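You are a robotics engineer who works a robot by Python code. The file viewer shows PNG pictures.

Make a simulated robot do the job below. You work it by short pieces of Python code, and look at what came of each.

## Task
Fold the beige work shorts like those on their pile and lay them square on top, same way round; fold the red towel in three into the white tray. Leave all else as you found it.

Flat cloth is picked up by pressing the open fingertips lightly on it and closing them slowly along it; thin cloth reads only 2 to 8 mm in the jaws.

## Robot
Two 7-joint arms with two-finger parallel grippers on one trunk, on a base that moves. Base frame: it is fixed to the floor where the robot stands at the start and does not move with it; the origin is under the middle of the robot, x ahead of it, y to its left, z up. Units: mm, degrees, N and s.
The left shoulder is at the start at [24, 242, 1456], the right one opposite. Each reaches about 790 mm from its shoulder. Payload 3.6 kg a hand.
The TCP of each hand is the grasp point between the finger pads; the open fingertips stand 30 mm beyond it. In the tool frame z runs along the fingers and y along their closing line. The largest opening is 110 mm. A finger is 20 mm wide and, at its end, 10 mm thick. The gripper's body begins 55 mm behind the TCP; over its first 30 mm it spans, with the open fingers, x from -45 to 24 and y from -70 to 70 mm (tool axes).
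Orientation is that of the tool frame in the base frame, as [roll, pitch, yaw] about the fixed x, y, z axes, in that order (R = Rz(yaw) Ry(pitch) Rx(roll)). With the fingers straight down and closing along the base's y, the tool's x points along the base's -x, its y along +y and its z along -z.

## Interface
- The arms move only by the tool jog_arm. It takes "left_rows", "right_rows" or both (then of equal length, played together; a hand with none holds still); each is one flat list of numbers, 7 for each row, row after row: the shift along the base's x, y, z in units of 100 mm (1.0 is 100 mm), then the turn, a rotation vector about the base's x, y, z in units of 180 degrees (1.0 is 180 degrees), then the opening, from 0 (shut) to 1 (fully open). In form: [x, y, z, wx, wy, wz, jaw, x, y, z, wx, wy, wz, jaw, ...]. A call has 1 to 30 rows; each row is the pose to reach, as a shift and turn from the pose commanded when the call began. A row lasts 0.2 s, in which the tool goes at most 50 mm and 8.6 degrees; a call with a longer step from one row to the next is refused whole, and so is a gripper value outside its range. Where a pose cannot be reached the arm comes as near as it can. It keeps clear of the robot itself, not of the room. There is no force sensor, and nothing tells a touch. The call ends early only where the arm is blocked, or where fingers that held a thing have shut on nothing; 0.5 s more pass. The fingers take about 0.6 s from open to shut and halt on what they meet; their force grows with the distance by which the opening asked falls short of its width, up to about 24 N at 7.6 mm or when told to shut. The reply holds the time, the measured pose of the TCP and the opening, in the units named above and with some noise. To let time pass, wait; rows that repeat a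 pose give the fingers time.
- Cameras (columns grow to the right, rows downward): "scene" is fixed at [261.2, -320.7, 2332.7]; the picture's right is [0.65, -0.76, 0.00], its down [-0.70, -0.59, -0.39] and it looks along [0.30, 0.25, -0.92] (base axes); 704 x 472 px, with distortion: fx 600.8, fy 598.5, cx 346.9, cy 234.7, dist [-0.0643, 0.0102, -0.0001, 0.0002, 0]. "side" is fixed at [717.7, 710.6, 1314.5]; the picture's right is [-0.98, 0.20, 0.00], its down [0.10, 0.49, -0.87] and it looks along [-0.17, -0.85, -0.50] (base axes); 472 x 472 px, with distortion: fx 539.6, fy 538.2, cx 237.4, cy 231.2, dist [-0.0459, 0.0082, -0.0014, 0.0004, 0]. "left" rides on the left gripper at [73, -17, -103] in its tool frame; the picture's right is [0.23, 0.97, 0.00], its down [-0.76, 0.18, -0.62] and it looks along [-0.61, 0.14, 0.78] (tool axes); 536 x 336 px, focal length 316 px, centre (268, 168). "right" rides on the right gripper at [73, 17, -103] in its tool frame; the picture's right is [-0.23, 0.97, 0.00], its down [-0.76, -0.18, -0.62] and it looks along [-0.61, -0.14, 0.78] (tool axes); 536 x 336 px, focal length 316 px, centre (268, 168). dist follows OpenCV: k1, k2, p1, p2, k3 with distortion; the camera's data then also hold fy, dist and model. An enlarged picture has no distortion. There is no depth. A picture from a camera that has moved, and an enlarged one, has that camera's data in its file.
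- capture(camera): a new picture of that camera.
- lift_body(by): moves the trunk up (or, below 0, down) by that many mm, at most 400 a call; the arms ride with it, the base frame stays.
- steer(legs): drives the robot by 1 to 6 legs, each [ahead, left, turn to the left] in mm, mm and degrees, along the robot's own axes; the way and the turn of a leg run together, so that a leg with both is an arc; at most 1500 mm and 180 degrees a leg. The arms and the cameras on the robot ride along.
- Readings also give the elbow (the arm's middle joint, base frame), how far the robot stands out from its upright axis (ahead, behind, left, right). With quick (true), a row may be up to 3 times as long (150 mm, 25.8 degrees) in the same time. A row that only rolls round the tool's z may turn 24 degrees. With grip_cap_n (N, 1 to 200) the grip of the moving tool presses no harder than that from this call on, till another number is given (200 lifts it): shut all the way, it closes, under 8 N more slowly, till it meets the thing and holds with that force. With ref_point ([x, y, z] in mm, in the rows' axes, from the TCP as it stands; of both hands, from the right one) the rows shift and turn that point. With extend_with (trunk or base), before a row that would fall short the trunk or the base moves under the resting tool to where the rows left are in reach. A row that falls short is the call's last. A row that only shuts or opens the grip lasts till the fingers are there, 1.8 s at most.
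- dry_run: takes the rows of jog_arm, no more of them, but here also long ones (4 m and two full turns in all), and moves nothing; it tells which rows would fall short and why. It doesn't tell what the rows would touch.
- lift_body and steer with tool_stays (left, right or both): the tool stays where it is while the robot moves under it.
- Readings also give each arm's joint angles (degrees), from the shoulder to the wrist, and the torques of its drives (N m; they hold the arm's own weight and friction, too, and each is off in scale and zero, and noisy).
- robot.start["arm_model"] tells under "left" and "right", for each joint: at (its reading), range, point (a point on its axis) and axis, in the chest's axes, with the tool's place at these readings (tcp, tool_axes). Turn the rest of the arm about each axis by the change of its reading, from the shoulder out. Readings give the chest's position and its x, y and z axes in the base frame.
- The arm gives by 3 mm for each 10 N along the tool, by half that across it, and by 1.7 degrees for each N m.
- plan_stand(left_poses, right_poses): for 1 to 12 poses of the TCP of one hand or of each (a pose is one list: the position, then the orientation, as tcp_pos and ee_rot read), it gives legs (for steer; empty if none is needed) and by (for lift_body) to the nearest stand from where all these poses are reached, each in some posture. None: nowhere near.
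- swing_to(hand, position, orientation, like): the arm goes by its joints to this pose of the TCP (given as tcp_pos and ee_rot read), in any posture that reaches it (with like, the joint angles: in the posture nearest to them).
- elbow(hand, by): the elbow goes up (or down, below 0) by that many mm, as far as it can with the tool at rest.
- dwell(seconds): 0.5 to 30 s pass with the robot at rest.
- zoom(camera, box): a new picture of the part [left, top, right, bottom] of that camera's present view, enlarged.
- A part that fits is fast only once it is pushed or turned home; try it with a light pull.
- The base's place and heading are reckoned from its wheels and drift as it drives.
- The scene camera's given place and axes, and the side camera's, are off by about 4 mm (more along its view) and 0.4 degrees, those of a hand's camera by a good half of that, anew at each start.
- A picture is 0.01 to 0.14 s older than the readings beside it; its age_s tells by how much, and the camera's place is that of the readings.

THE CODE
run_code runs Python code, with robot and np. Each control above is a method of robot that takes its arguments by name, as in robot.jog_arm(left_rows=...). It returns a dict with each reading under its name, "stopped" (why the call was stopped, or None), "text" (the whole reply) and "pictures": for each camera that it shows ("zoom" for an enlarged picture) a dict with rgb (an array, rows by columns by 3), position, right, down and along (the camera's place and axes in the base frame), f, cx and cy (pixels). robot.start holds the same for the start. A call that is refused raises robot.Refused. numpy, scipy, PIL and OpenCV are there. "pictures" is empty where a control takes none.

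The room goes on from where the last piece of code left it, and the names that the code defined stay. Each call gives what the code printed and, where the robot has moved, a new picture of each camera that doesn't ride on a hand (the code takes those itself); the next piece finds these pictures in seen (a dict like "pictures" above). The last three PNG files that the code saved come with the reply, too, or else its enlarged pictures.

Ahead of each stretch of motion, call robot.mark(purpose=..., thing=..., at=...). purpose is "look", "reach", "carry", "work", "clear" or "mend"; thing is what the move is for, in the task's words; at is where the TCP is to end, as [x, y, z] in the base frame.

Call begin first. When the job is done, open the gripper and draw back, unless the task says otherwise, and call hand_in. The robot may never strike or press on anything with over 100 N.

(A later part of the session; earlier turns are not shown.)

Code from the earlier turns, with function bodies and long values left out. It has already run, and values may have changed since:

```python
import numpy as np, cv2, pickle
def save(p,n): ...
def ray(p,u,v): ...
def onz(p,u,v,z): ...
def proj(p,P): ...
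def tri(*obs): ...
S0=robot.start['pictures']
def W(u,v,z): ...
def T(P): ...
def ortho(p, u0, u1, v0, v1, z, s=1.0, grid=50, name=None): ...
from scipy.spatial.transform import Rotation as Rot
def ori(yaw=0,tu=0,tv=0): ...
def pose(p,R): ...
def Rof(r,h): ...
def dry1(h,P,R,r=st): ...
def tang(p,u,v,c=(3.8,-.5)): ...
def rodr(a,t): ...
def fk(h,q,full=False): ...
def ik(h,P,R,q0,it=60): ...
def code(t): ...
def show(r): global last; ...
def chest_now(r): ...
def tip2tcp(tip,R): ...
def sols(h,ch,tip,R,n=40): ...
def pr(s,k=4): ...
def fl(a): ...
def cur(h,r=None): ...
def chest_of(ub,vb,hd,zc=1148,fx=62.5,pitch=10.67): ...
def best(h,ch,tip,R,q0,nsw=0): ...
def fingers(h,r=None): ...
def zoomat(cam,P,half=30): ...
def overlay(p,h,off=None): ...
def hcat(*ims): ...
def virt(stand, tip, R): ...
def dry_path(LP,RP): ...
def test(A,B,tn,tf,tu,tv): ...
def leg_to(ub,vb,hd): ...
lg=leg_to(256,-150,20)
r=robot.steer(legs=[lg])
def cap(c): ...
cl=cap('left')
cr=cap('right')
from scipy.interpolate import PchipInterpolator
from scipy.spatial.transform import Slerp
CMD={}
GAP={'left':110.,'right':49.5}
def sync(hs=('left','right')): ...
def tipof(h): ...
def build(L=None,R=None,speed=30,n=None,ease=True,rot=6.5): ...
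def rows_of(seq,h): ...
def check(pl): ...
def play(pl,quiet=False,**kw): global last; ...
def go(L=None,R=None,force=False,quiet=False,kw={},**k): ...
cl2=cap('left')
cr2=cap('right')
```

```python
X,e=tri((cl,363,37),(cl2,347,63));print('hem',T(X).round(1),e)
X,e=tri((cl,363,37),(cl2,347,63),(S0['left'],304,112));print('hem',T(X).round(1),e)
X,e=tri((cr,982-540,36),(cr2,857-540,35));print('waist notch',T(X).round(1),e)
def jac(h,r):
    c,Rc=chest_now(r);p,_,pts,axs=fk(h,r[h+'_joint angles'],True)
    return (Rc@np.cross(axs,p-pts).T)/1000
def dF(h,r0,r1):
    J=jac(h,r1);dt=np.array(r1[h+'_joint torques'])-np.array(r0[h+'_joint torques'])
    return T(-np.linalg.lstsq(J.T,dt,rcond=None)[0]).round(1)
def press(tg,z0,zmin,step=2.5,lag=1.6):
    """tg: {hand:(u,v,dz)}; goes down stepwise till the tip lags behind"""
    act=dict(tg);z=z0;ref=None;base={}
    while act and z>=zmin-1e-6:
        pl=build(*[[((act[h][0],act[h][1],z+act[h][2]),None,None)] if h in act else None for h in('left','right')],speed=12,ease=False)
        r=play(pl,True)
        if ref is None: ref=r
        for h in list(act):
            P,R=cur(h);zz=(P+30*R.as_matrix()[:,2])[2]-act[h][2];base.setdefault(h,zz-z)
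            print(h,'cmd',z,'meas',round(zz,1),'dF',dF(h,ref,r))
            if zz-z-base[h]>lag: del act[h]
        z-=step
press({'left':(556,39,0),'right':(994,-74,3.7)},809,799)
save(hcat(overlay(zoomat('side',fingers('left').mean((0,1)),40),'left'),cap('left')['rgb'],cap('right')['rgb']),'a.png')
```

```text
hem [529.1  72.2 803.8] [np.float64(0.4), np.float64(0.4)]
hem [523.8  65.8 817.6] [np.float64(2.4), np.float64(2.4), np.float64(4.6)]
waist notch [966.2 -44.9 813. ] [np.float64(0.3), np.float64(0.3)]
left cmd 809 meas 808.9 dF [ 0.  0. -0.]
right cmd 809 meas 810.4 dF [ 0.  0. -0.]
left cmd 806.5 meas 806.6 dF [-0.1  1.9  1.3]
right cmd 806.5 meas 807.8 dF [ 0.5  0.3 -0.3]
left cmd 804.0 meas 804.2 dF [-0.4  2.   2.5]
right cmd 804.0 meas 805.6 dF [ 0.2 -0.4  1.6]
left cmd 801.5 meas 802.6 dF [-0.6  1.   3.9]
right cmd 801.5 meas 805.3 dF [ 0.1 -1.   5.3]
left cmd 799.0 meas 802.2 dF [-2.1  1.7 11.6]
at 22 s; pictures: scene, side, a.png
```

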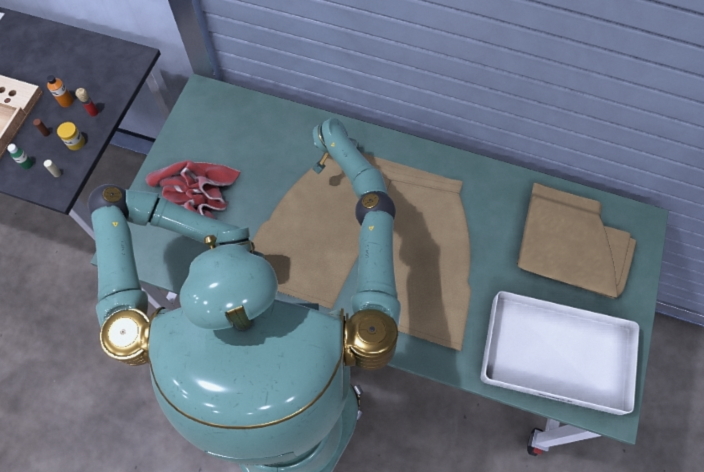

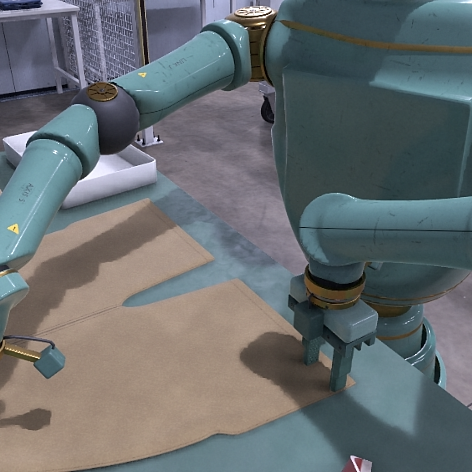

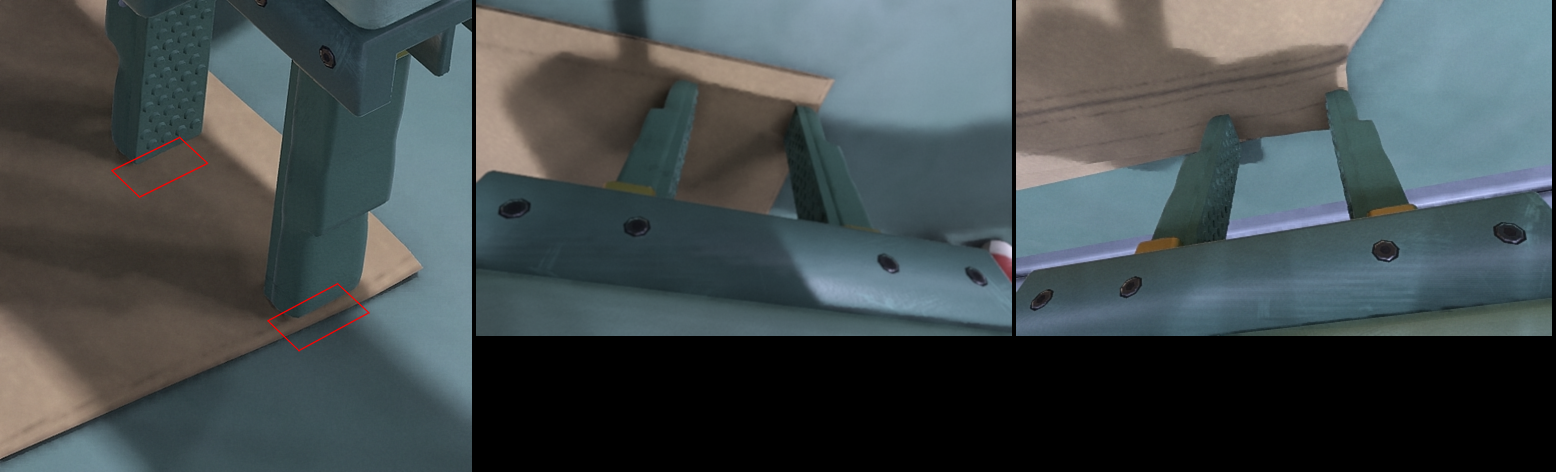

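```python
def pinch(sh,n=8,hold=2):
    """sh: {hand: shift of the tip (table axes) while closing}"""
    pl={}
    for h,d in sh.items():
        t0=tipof(h);R=CMD[h][1];g0=GAP[h];d=np.array(d,float)
        pl[h]=[(tip2tcp(t0+d*min(1,i/n),R),R,g0*max(0,1-i/n)) for i in range(1,n+1+hold)]
    return play(pl)
robot.mark(purpose='reach',thing='beige work shorts',at=fl(W(556,21,830)))
pinch({'left':(0,-18,1),'right':(0,-18,0)})
save(hcat(zoomat('side',fingers('left').mean((0,1)),40)['rgb'],cap('left')['rgb'],cap('right')['rgb']),'a.png')
```

```text
t 24.5 stopped None
left tip [555.7  21.2 802.3] z [ 0.01  0.   -1.  ] y [0. 1. 0.] gap 6.3 elb [ 509.  280. 1141.] q [102.6, 18.9, -116.8, 122.2, -126.1, 79.5, -116.3]
right tip [992.6 -90.7 810.1] z [ 0.38  0.   -0.93] y [-0.  1.  0.] gap 8.1 elb [ 712. -284. 1099.] q [94.1, 12.3, -108.4, 43.6, -118.3, 68.6, -140.6]
base [ 243.3 -150.8] 19.3 chest [ 309. -127. 1148.] [0.1405, 0.12, 0.9828] [740.0, 320.0, 390.0, 360.0]
at 25 s; pictures: scene, side, a.png
```

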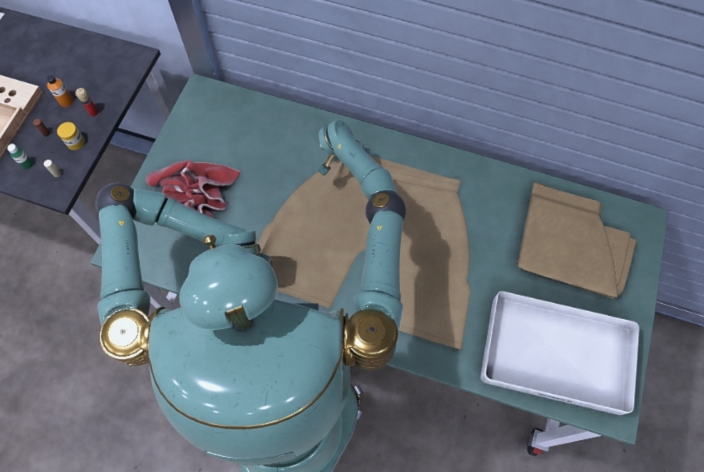

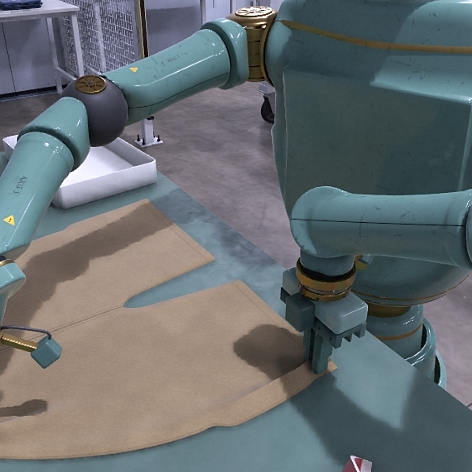

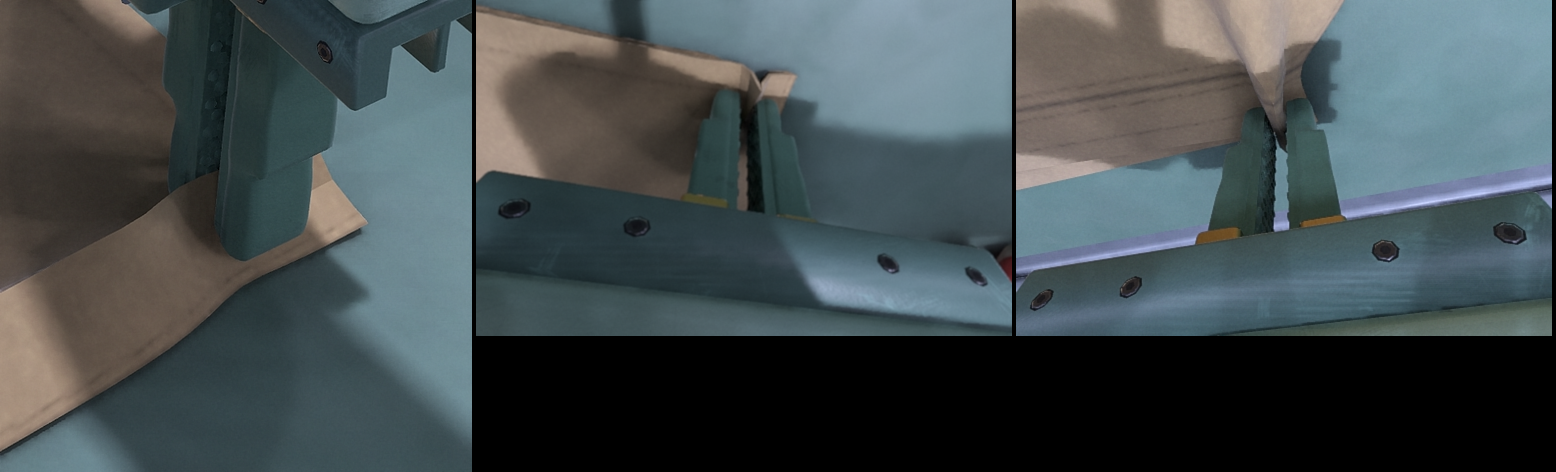

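```python
b=last['robot x, y, heading'];A=np.r_[T([b[0],b[1],0])[:2],b[2]-21]
L1=[((557,10,860),ori(0,-2),None),((558,-40,945),ori(3,-4),None),((560,-115,1005),ori(6,-6),None),((561,-190,1028),ori(10,-8),None)]
R1=[((992,-98,842),ori(0,25,3),None),((990,-135,890),ori(0,31,7),None),((987,-190,922),ori(0,37,11),None),((984,-240,932),ori(0,43,15),None)]
for B in [np.array([256,-480,20.]),np.array([256,-495,20.])]:
    Ln=[(A,)+w[:2] for w in L1];Rf=[(A,)+w[:2] for w in R1]
    for s in(.25,.5,.75,1): Ln.append((A+(B-A)*s,)+L1[-1][:2]);Rf.append((A+(B-A)*s,)+R1[-1][:2])
    Ln+=[(B,(560,-330,1015),ori(5,-12,0)),(B,(558,-440,930),ori(0,-15,0)),(B,(556,-492,815),ori(0,-15,0)),(B,(556,-550,815),ori(0,-15,0))]
    Rf+=[(B,(988,-300,920),ori(0,36,15)),(B,(990,-355,875),ori(0,30,15)),(B,(992,-382,820),ori(0,22,15)),(B,(992,-440,820),ori(0,22,15))]
    print(B,dry_path([virt(*x) for x in Ln],[virt(*x) for x in Rf]))
robot.mark(purpose='work',thing='beige work shorts',at=fl(W(556,-492,845)))
go(L1,R1,speed=24)
save(hcat(cap('left')['rgb'],cap('right')['rgb']),'a.png')
```

```text
[ 256. -480.   20.] every row is in reach
[ 256. -495.   20.] every row is in reach
t 28.6 stopped None
left tip [ 560.6 -190.4 1028. ] z [-0.14  0.   -0.99] y [-0.17  0.99  0.02] gap 2.2 elb [ 540.   94. 1257.] q [123.5, -15.0, -88.4, 90.1, -92.9, 104.4, -118.3]
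right tip [ 982.9 -240.4  933.2] z [ 0.68  0.19 -0.7 ] y [-0.    0.96  0.26] gap 7.0 elb [ 673. -515. 1155.] q [107.1, 56.6, -108.5, 99.6, -146.2, 58.1, -107.8]
base [ 243.3 -150.8] 19.3 chest [ 310. -127. 1146.] [0.1424, 0.1206, 0.9824] [670.0, 320.0, 310.0, 560.0]
at 30 s; pictures: scene, side, a.png
```

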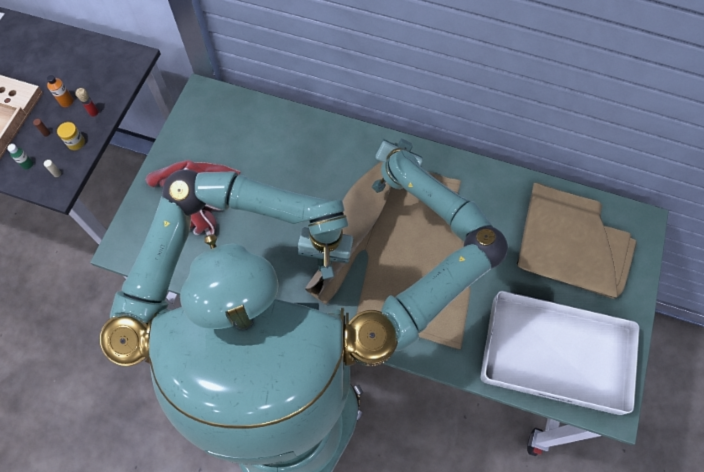

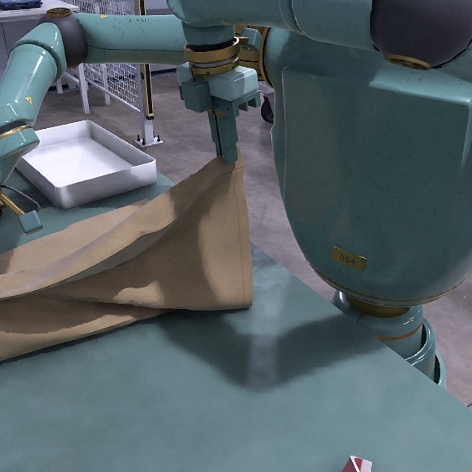

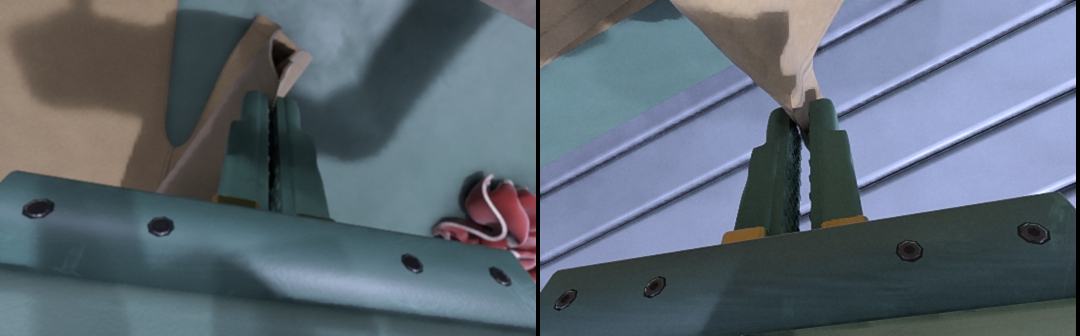

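```python
save(hcat(robot.zoom(camera='side',box=[170,110,290,230])['pictures']['zoom']['rgb'],robot.zoom(camera='side',box=[0,110,280,390])['pictures']['zoom']['rgb']),'a.png')
save(robot.zoom(camera='scene',box=[270,130,500,360])['pictures']['zoom'],'b.png')
```

```text
at 30 s; pictures: a.png, b.png
```

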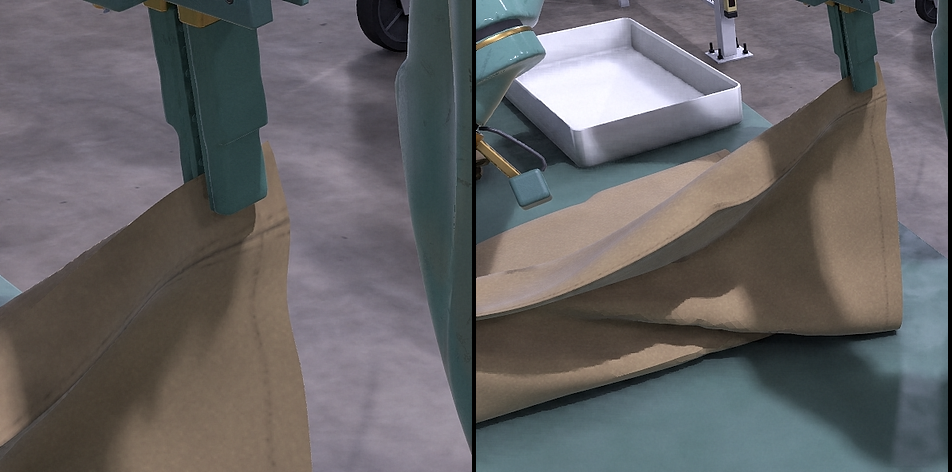

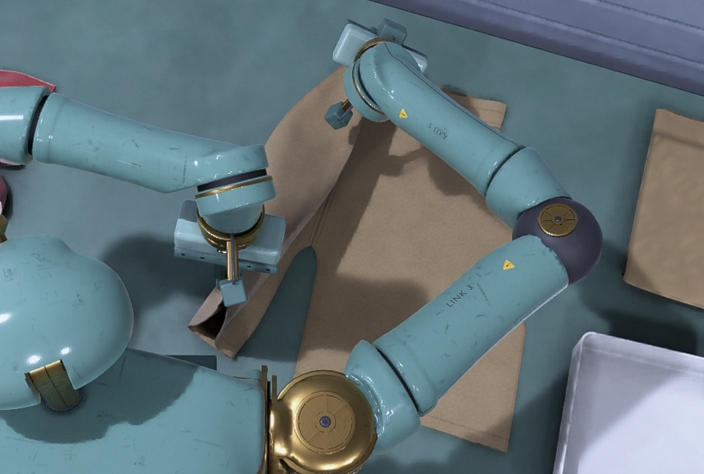

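```python
lg=leg_to(253,-485,20);print(lg)
r=robot.steer(legs=[lg],tool_stays='both');show(r);sync()
print([l for l in r['text'].split('\n') if ':' not in l or 'reach' in l or 'short' in l])
save(hcat(overlay(zoomat('side',fingers('left').mean((0,1)),50),'left'),cap('left')['rgb'],cap('right')['rgb']),'a.png')
```

```text
[-103.3, -318.0, 0.7]
t 37.4 stopped None
left tip [ 559.3 -182.5 1028.3] z [-0.14 -0.   -0.99] y [-0.17  0.98  0.02] gap 2.2 elb [ 399.   35. 1255.] q [128.7, 42.1, -102.2, 119.4, -98.2, 110.9, -151.8]
right tip [ 981.3 -232.   932.5] z [ 0.68  0.19 -0.71] y [0.   0.97 0.26] gap 7.0 elb [ 696. -526. 1133.] q [100.1, -2.7, -103.1, 45.6, -141.4, 66.6, -108.2]
base [ 250.9 -478.6] 19.9 chest [ 318. -452. 1146.] [0.1407, 0.1226, 0.9824] [780.0, 310.0, 500.0, 300.0]
[]
at 38 s; pictures: scene, side, a.png
```

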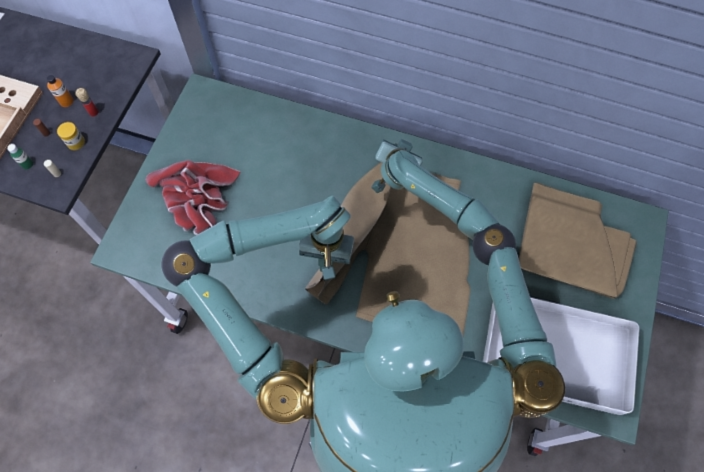

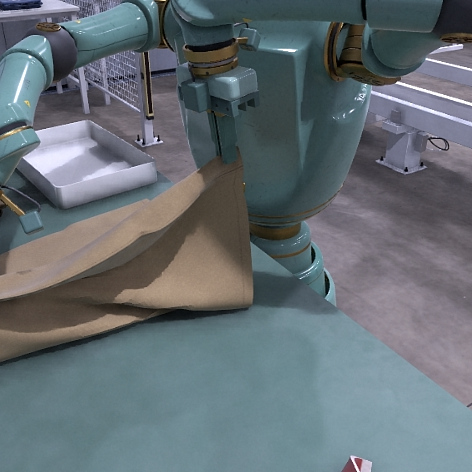

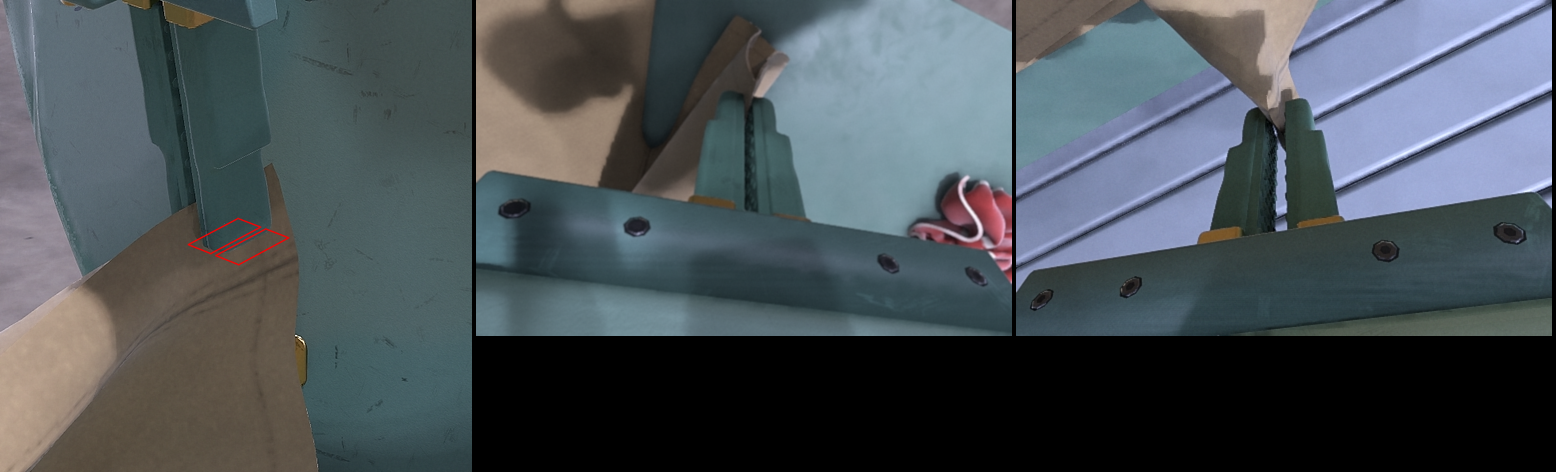

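```python
L2=[((558,-260,1035),ori(7,-10),None),((557,-350,1005),ori(4,-13),None),((556,-435,930),ori(0,-15),None),((555,-483,826),ori(0,-15),None)]
R2=[((985,-262,932),ori(0,39,15),None),((988,-305,915),ori(0,34,15),None),((990,-348,878),ori(0,28,15),None),((991,-373,828),ori(0,22,15),None)]
go(L2,R2,speed=24)
cl=cap('left');cr=cap('right')
save(hcat(cl['rgb'],cr['rgb']),'a.png')
save(robot.zoom(camera='side',box=[0,160,260,420])['pictures']['zoom'],'b.png')
save(robot.zoom(camera='scene',box=[300,140,520,360])['pictures']['zoom'],'c.png')
```

```text
t 42.5 stopped None
left tip [ 554.4 -483.   826. ] z [-0.26  0.   -0.97] y [0. 1. 0.] gap 2.2 elb [ 566. -212. 1126.] q [99.3, -13.6, -107.8, 92.7, -102.9, 88.2, -123.6]
right tip [ 990.6 -373.   828.4] z [ 0.38  0.24 -0.89] y [0.   0.97 0.26] gap 7.0 elb [ 727. -643. 1094.] q [92.2, 19.6, -98.1, 55.1, -120.0, 61.2, -131.5]
base [ 250.9 -478.5] 19.9 chest [ 318. -452. 1146.] [0.1407, 0.1225, 0.9824] [740.0, 310.0, 310.0, 390.0]
at 43 s; pictures: scene, side, a.png, b.png, c.png
```

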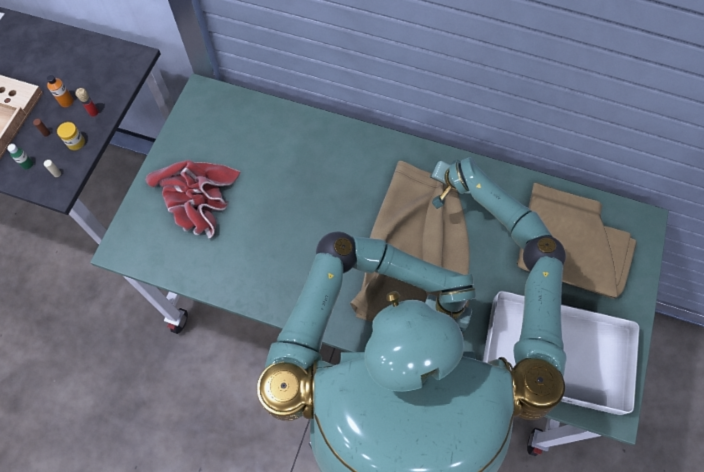

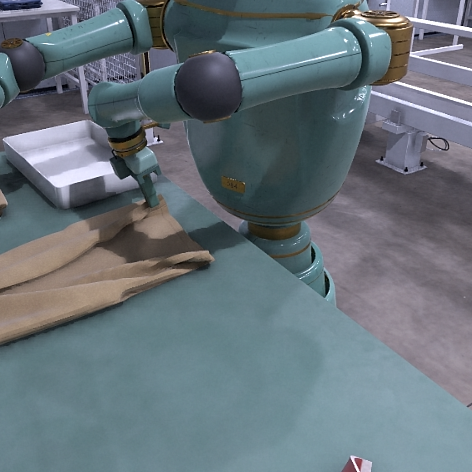

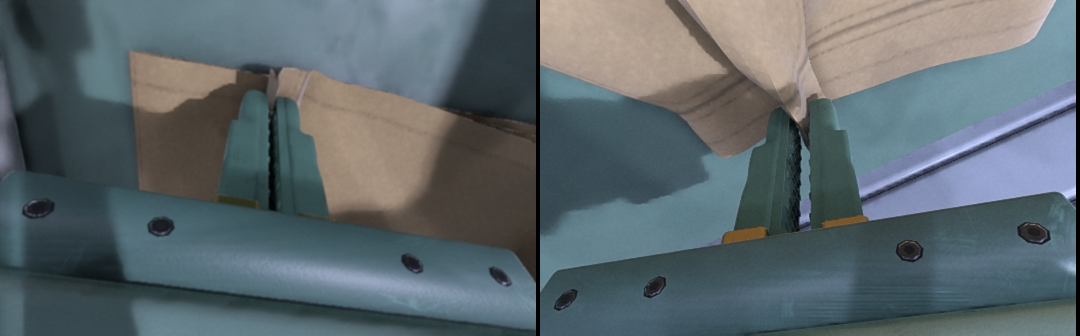

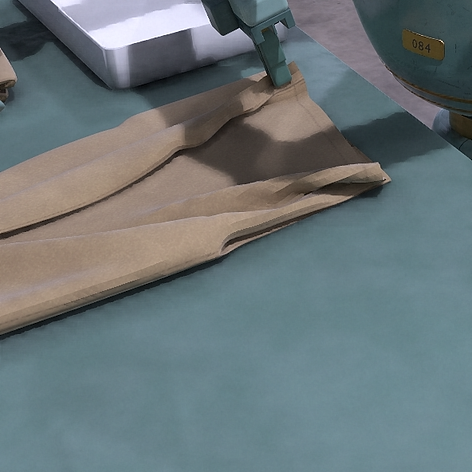

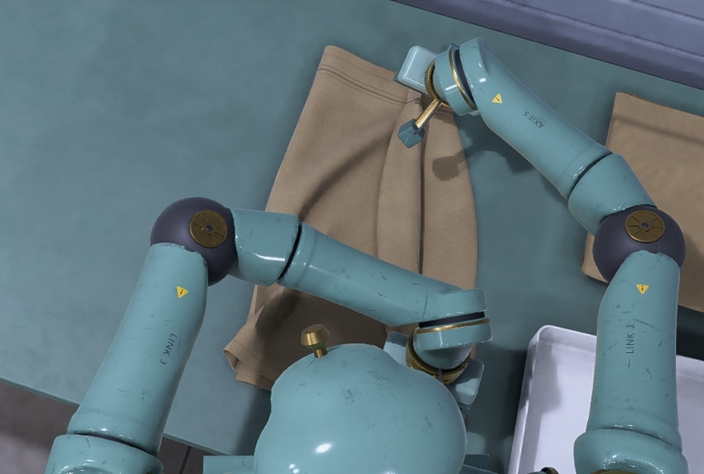

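```python
go([((555,-489,814),None,None)],[((991,-378,820),ori(0,20,5),None)],speed=12,quiet=True)
go([((555,-471,814),None,40)],[((991,-378,820),None,50)],n=4,ease=False)
cl=cap('left');cr=cap('right')
save(hcat(cl['rgb'],cr['rgb']),'a.png')
save(robot.zoom(camera='side',box=[0,160,240,400])['pictures']['zoom'],'b.png')
zz=robot.zoom(camera='scene',box=[300,140,520,360])['pictures']['zoom'];ortho(zz,480,1060,-620,-170,810,1.5,50,'c.png');
```

```text
t 45.7 stopped None
left tip [ 554.7 -471.2  813.6] z [-0.26  0.   -0.97] y [ 0.  1. -0.] gap 40.3 elb [ 565. -202. 1121.] q [98.3, -11.9, -109.4, 93.7, -103.5, 86.7, -123.7]
right tip [ 991.3 -378.3  819.9] z [ 0.34  0.08 -0.94] y [0.   1.   0.09] gap 50.3 elb [ 719. -598. 1097.] q [93.5, 11.3, -102.7, 43.1, -118.6, 69.9, -140.5]
base [ 250.9 -478.5] 19.9 chest [ 318. -452. 1146.] [0.1408, 0.1225, 0.9824] [740.0, 310.0, 300.0, 350.0]
at 46 s; pictures: scene, side, a.png, b.png, c.png
```

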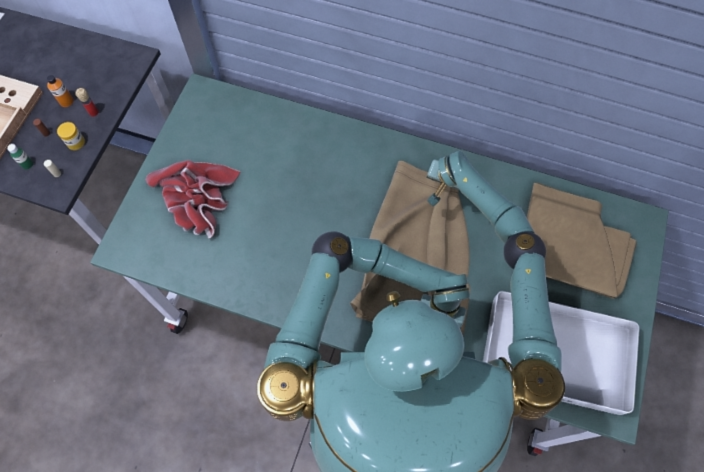

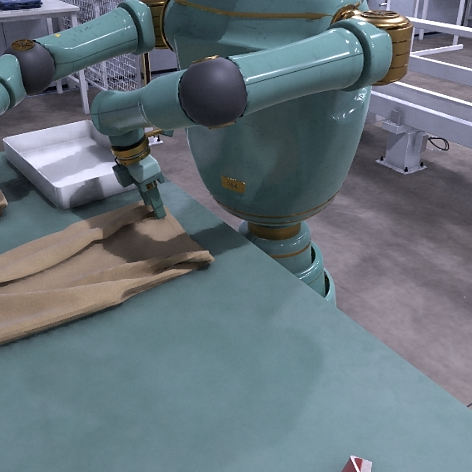

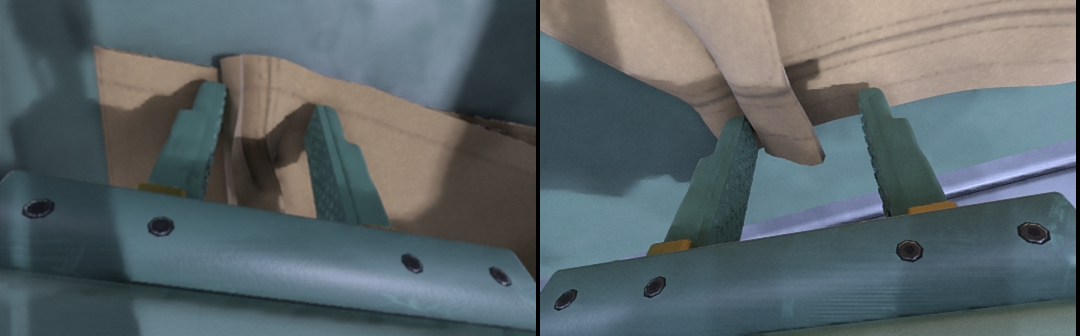

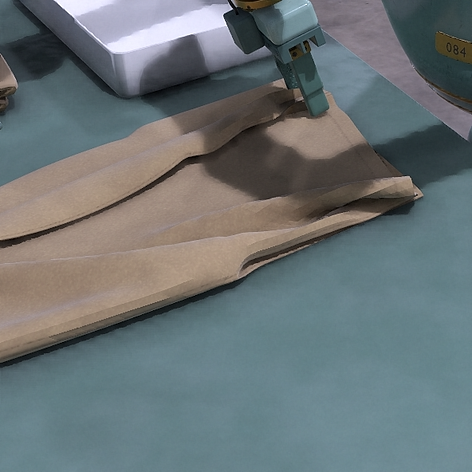

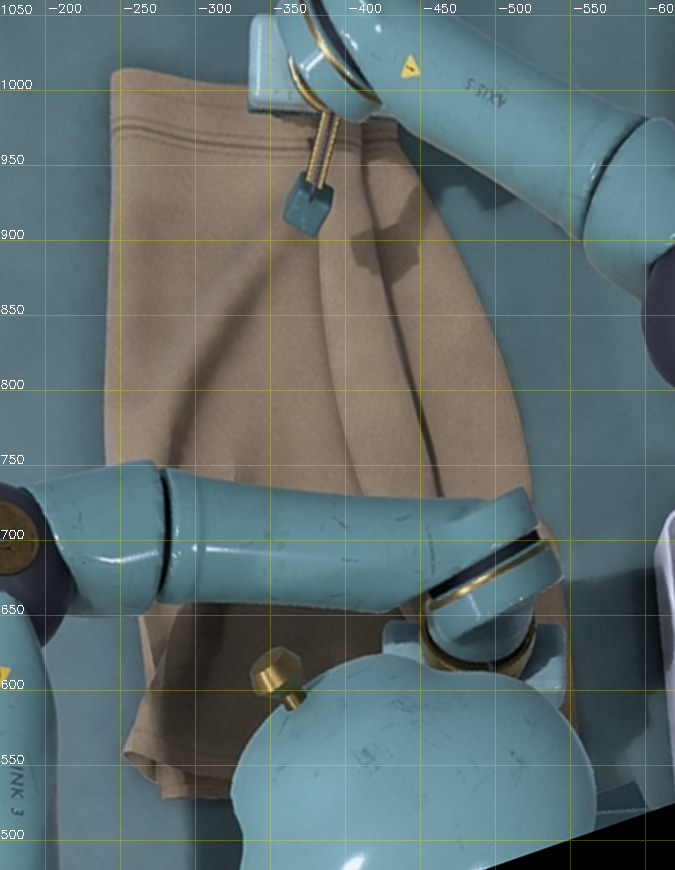

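```python
r0=last
go([((555,-471,809.5),None,None)],[((991,-380,818),ori(0,20,0),None)],speed=8,ease=False,quiet=True);print(T(cur('left')[0]+30*cur('left')[1].as_matrix()[:,2]),dF('left',r0,last))
go([((555,-540,809),None,None)],[((991,-462,817),None,None)],speed=12)
cl=cap('left');cr=cap('right')
save(hcat(cl['rgb'],cr['rgb']),'a.png')
save(robot.zoom(camera='side',box=[0,160,240,400])['pictures']['zoom'],'b.png')
zz=robot.zoom(camera='scene',box=[300,140,520,360])['pictures']['zoom'];ortho(zz,480,1060,-620,-170,810,1.5,50,'c.png');
```

```text
[ 554.76368665 -471.73210815  809.60876178] [0.2 0.7 2.1]
t 49.3 stopped None
left tip [ 554.7 -539.6  808.9] z [-0.26  0.   -0.97] y [0. 1. 0.] gap 40.3 elb [ 560. -266. 1100.] q [93.4, -23.5, -107.4, 80.2, -106.1, 91.2, -125.7]
right tip [ 990.6 -461.4  817.1] z [ 0.34  0.   -0.94] y [-0.  1. -0.] gap 50.3 elb [ 730. -667. 1112.] q [96.2, 24.0, -107.3, 58.6, -121.7, 71.4, -138.2]
base [ 250.9 -478.5] 19.9 chest [ 318. -452. 1147.] [0.1401, 0.1219, 0.9826] [720.0, 310.0, 310.0, 420.0]
at 49 s; pictures: scene, side, a.png, b.png, c.png
```

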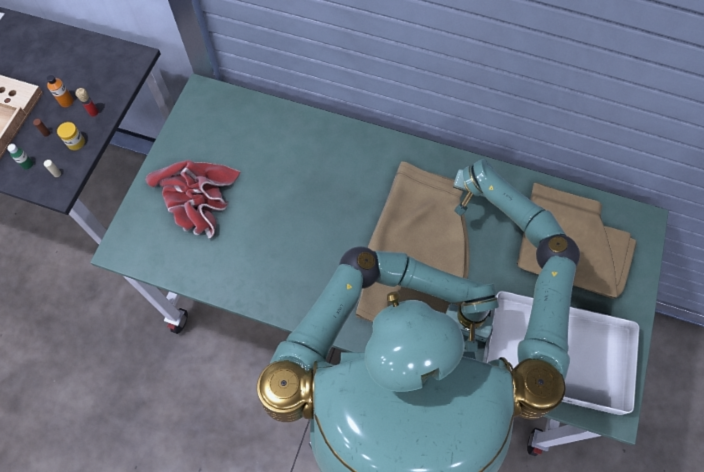

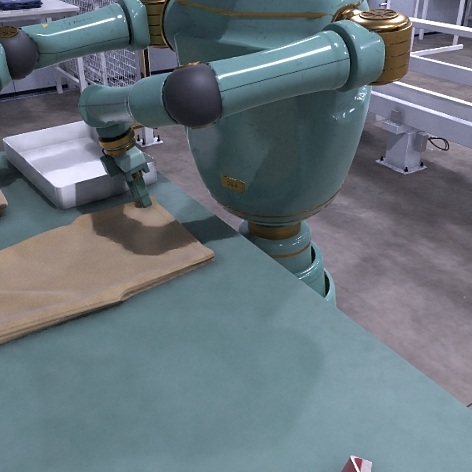

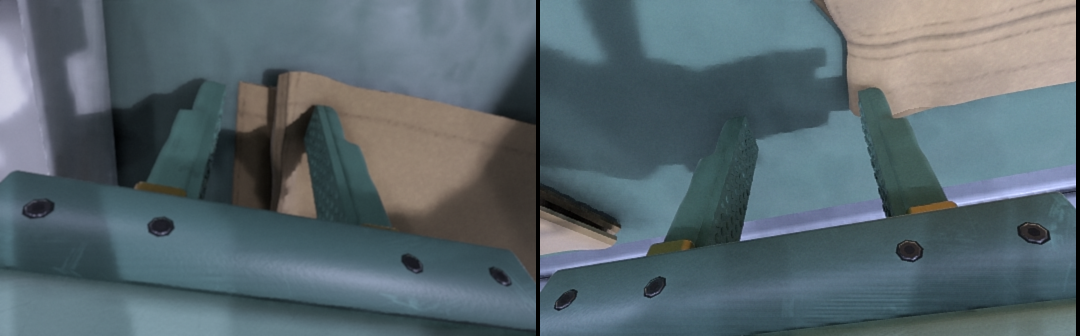

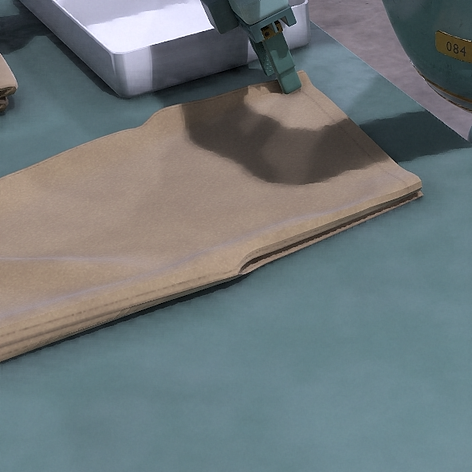

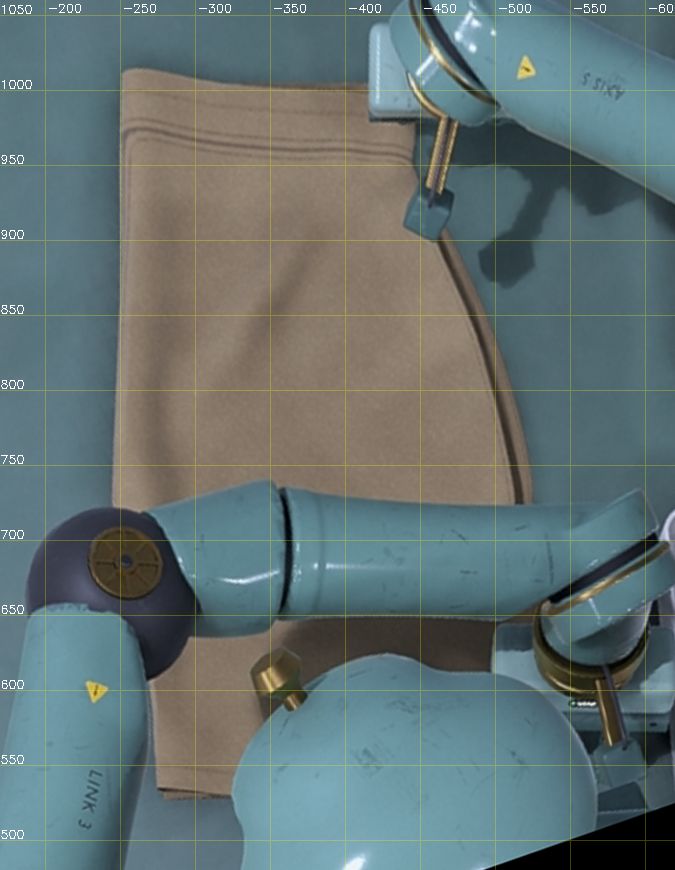

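```python
go([((555,-548,808.5),ori(0,-15,-5),32)],[((991,-468,822),None,None)],speed=8,quiet=True)
cl=cap('left');save(cl,'a.png')
L3=[((570,-535,860),ori(10,-12,-4),45),((680,-380,885),ori(60,-4,-3),70),((740,-276,850),ori(90,0,-4),72)]
R3=[((985,-470,865),ori(-8,18,0),55),((850,-490,890),ori(-55,8,2),70),((740,-480,850),ori(-90,0,4),72)]
pl=build(L3,R3);print(len(pl['left']),check(pl))
```

```text
19 every row is in reach
at 50 s; pictures: scene, side, a.png
```

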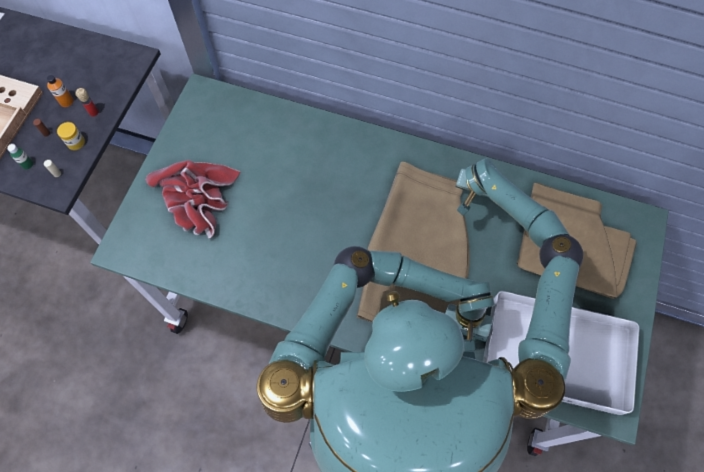

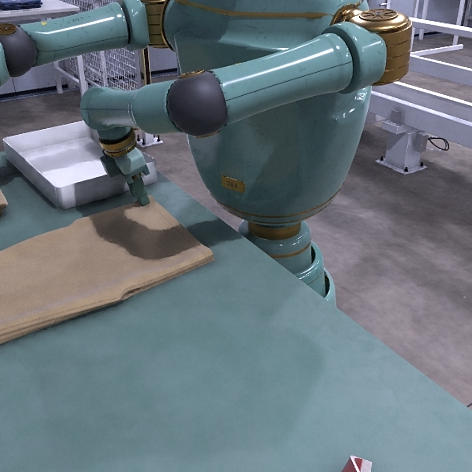

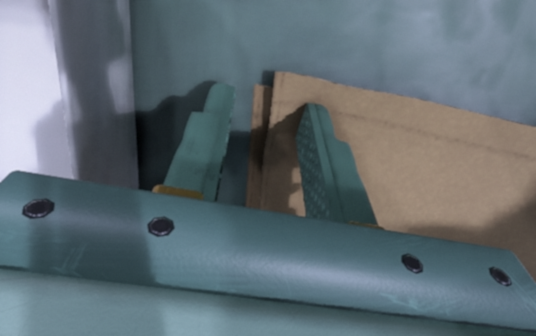

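```python
b=last['robot x, y, heading'];Bs=np.r_[T([b[0],b[1],0])[:2],b[2]-21]
for Cs in [np.array([255,-670,-8.]),np.array([255,-680,0.])]:
  for ln in (4,):
    Ln=[(Bs,)+w[:2] for w in L3]+[(Bs,(740,-276,806),ori(90,0,-ln)),(Bs,(760,-276,950),ori(90,5,-ln)),(Bs,(800,-276,1090),ori(90,20,-ln))]
    Rf=[(Bs,)+w[:2] for w in R3]+[(Bs,(740,-480,806),ori(-90,0,ln)),(Bs,(760,-480,950),ori(-90,5,ln)),(Bs,(800,-480,1090),ori(-90,20,ln))]
    for u,z,t in [(950,1095,35),(1035,1075,45),(990,1000,42),(900,900,38),(830,848,35),(790,870,35)]:
        Ln.append((Cs,(u,-662,z),ori(90,t,-ln)));Rf.append((Cs,(u,-866,z),ori(-90,t,ln)))
    print(Cs,ln,dry_path([virt(*x) for x in Ln],[virt(*x) for x in Rf]))
```

```text
[ 255. -670.   -8.] 4 every row is in reach
[ 255. -680.    0.] 4 every row is in reach
at 50 s; pictures: scene, side
```

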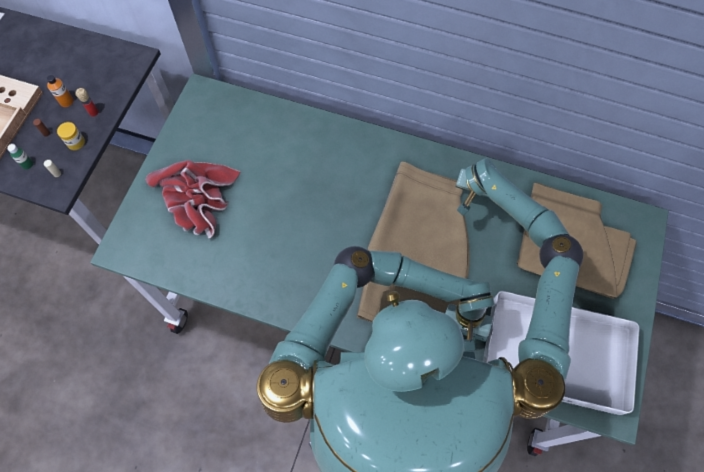

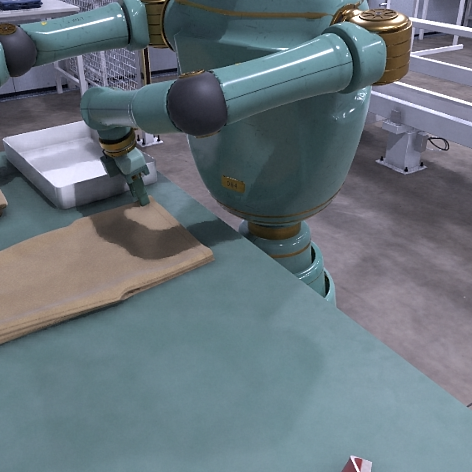

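```python
L3[-1]=((740,-276,850),ori(90,0,-2),72);R3[-1]=((740,-480,850),ori(-90,0,2),72)
robot.mark(purpose='reach',thing='beige work shorts',at=fl(W(740,-276,836)))
go(L3,R3)
cl=cap('left');cr=cap('right')
save(hcat(cl['rgb'],cr['rgb']),'a.png')
save(hcat(ortho(cl,620,860,-380,-160,810,2.2,20),ortho(cr,620,860,-600,-380,810,2.2,20)),'b.png')
zz=robot.zoom(camera='scene',box=[300,140,520,360])['pictures']['zoom'];ortho(zz,480,1060,-620,-170,810,1.5,50,'c.png');
```

```text
t 55.1 stopped None
left tip [ 739.1 -276.4  850.4] z [-0.   -0.03 -1.  ] y [-1.  0.  0.] gap 71.0 elb [ 531.  -75. 1130.] q [99.6, 12.4, -101.7, 81.3, -115.0, 91.4, -68.6]
right tip [ 739.7 -480.2  850.5] z [-0.    0.03 -1.  ] y [ 1.  0. -0.] gap 70.7 elb [ 714. -774. 1108.] q [93.3, 44.0, -94.4, 114.0, -128.8, 97.8, -29.1]
base [ 250.9 -478.5] 19.9 chest [ 319. -452. 1146.] [0.1413, 0.1229, 0.9823] [580.0, 310.0, 350.0, 500.0]
at 55 s; pictures: scene, side, a.png, b.png, c.png
```

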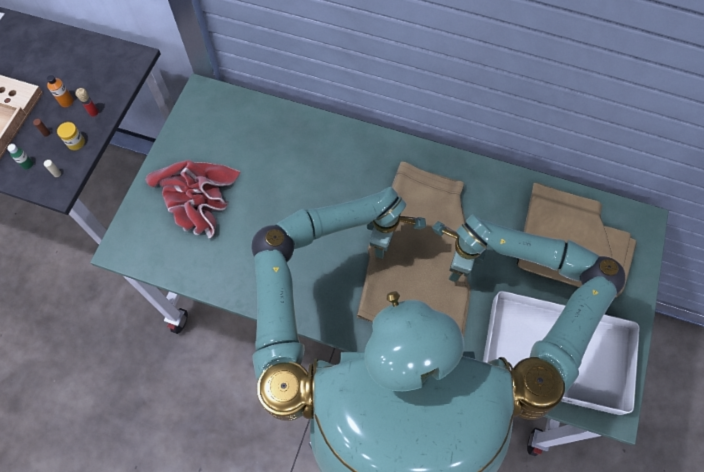

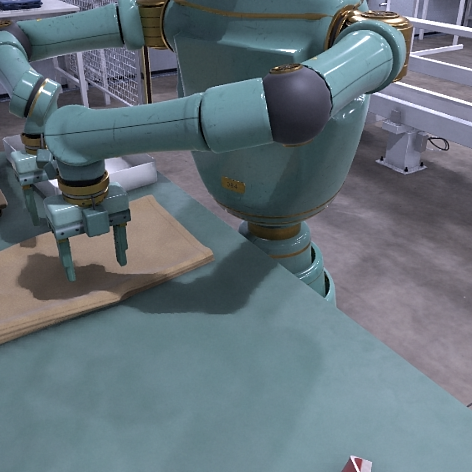

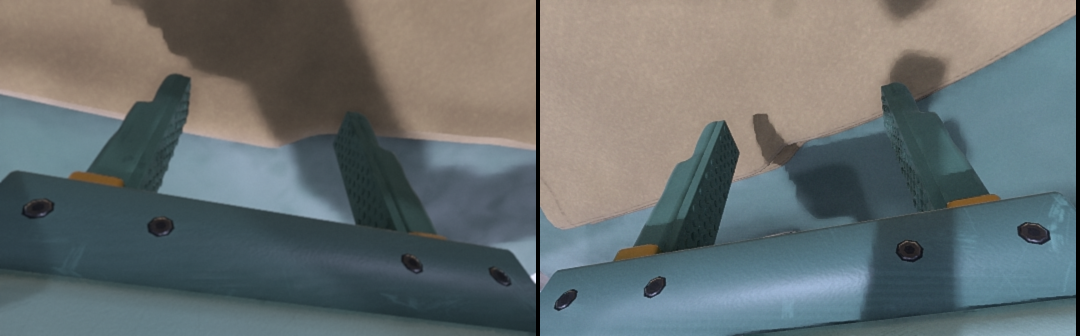

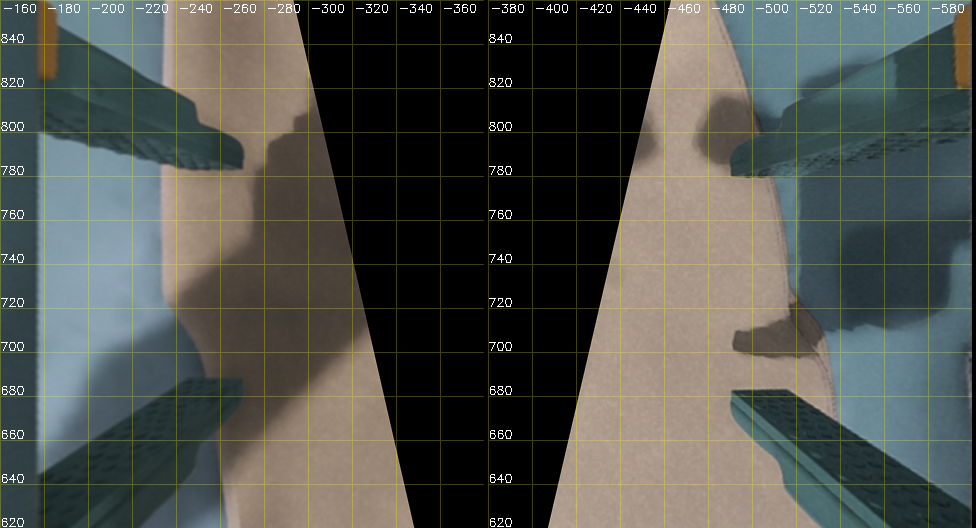

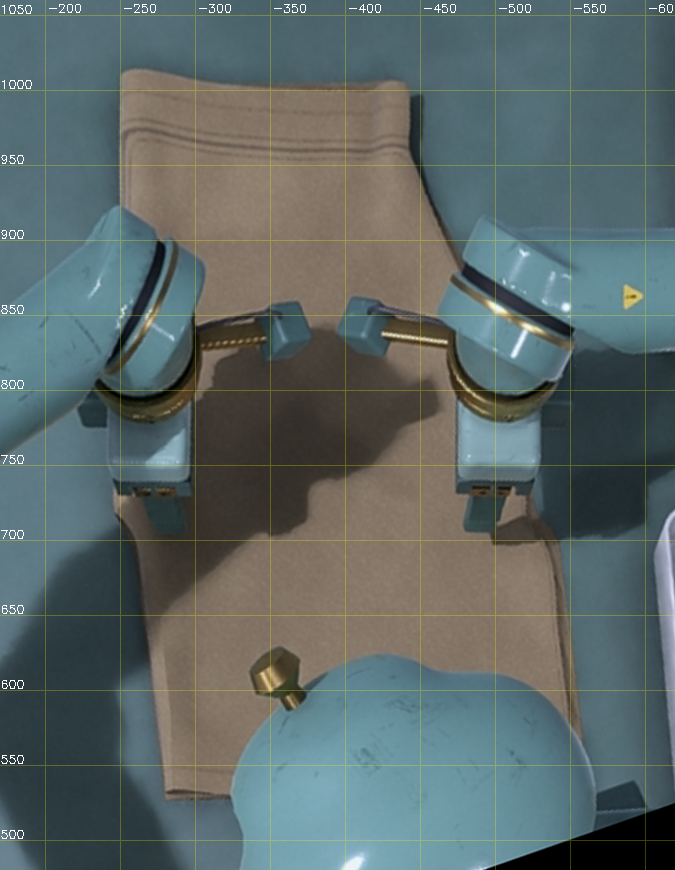

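```python
press({'left':(739,-268,.3),'right':(739,-486,.3)},808.5,800,step=2.5,lag=1.8)
```

```text
left cmd 808.5 meas 808.3 dF [ 0.  0. -0.]
right cmd 808.5 meas 808.8 dF [ 0.  0. -0.]
left cmd 806.0 meas 806.8 dF [0.1 0.2 1.3]
right cmd 806.0 meas 806.8 dF [-0.3 -1.9  0.8]
left cmd 803.5 meas 805.4 dF [0.5 0.5 4.6]
right cmd 803.5 meas 805.3 dF [0.6 0.8 0.9]
right cmd 801.0 meas 804.8 dF [-1.5 -3.1  8.9]
at 58 s; pictures: scene, side
```

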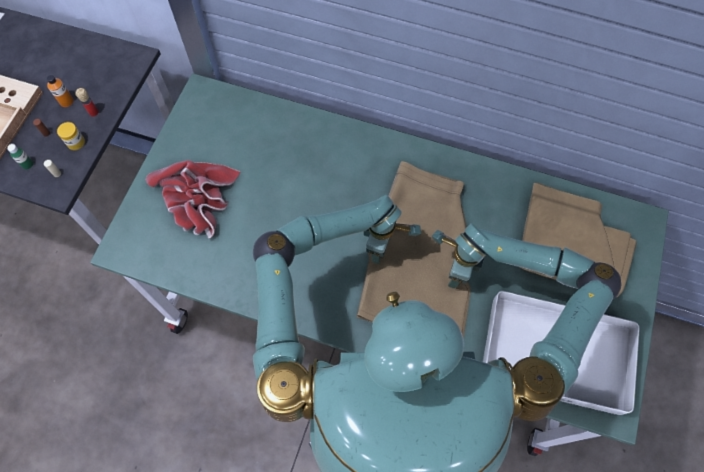

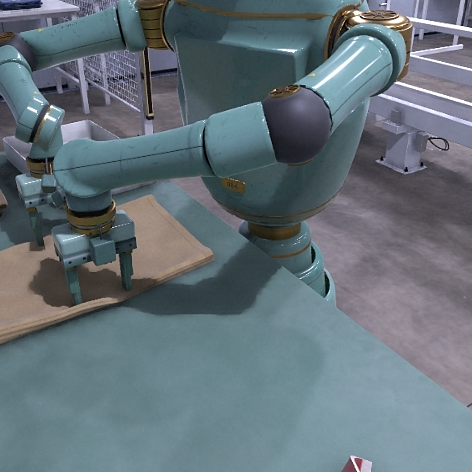

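```python
def pinch(sh,n=8,hold=2,dz0={}):
    pl={}
    for h,d in sh.items():
        t0=tipof(h)+np.array([0,0,dz0.get(h,0)]);R=CMD[h][1];g0=GAP[h];d=np.array(d,float)
        pl[h]=[(tip2tcp(t0+d*min(1,i/n),R),R,g0*max(0,1-i/n)) for i in range(1,n+1+hold)]
    return play(pl)
pinch({'left':(0,0,0),'right':(0,0,0)},n=13,dz0={'left':-1.5})
cl=cap('left');cr=cap('right')
save(hcat(cl['rgb'],cr['rgb']),'a.png')
save(hcat(zoomat('side',fingers('left').mean((0,1)),45)['rgb'],zoomat('side',fingers('right').mean((0,1)),40)['rgb']),'b.png')
zz=robot.zoom(camera='scene',box=[300,140,520,360])['pictures']['zoom'];ortho(zz,480,1060,-620,-170,810,1.5,50,'c.png');
```

```text
t 62.5 stopped None
left tip [ 738.1 -269.   806. ] z [ 0.   -0.03 -1.  ] y [-1.  0. -0.] gap 11.5 elb [ 530.  -76. 1104.] q [94.9, 12.3, -103.4, 79.0, -116.9, 86.8, -68.2]
right tip [ 738.9 -485.5  805.8] z [ 0.    0.04 -1.  ] y [ 1. -0.  0.] gap 11.8 elb [ 709. -776. 1084.] q [87.7, 44.3, -96.0, 112.0, -132.1, 92.3, -27.7]
base [ 250.9 -478.5] 20.0 chest [ 317. -452. 1146.] [0.1403, 0.1225, 0.9825] [580.0, 310.0, 350.0, 500.0]
at 63 s; pictures: scene, side, a.png, b.png, c.png
```

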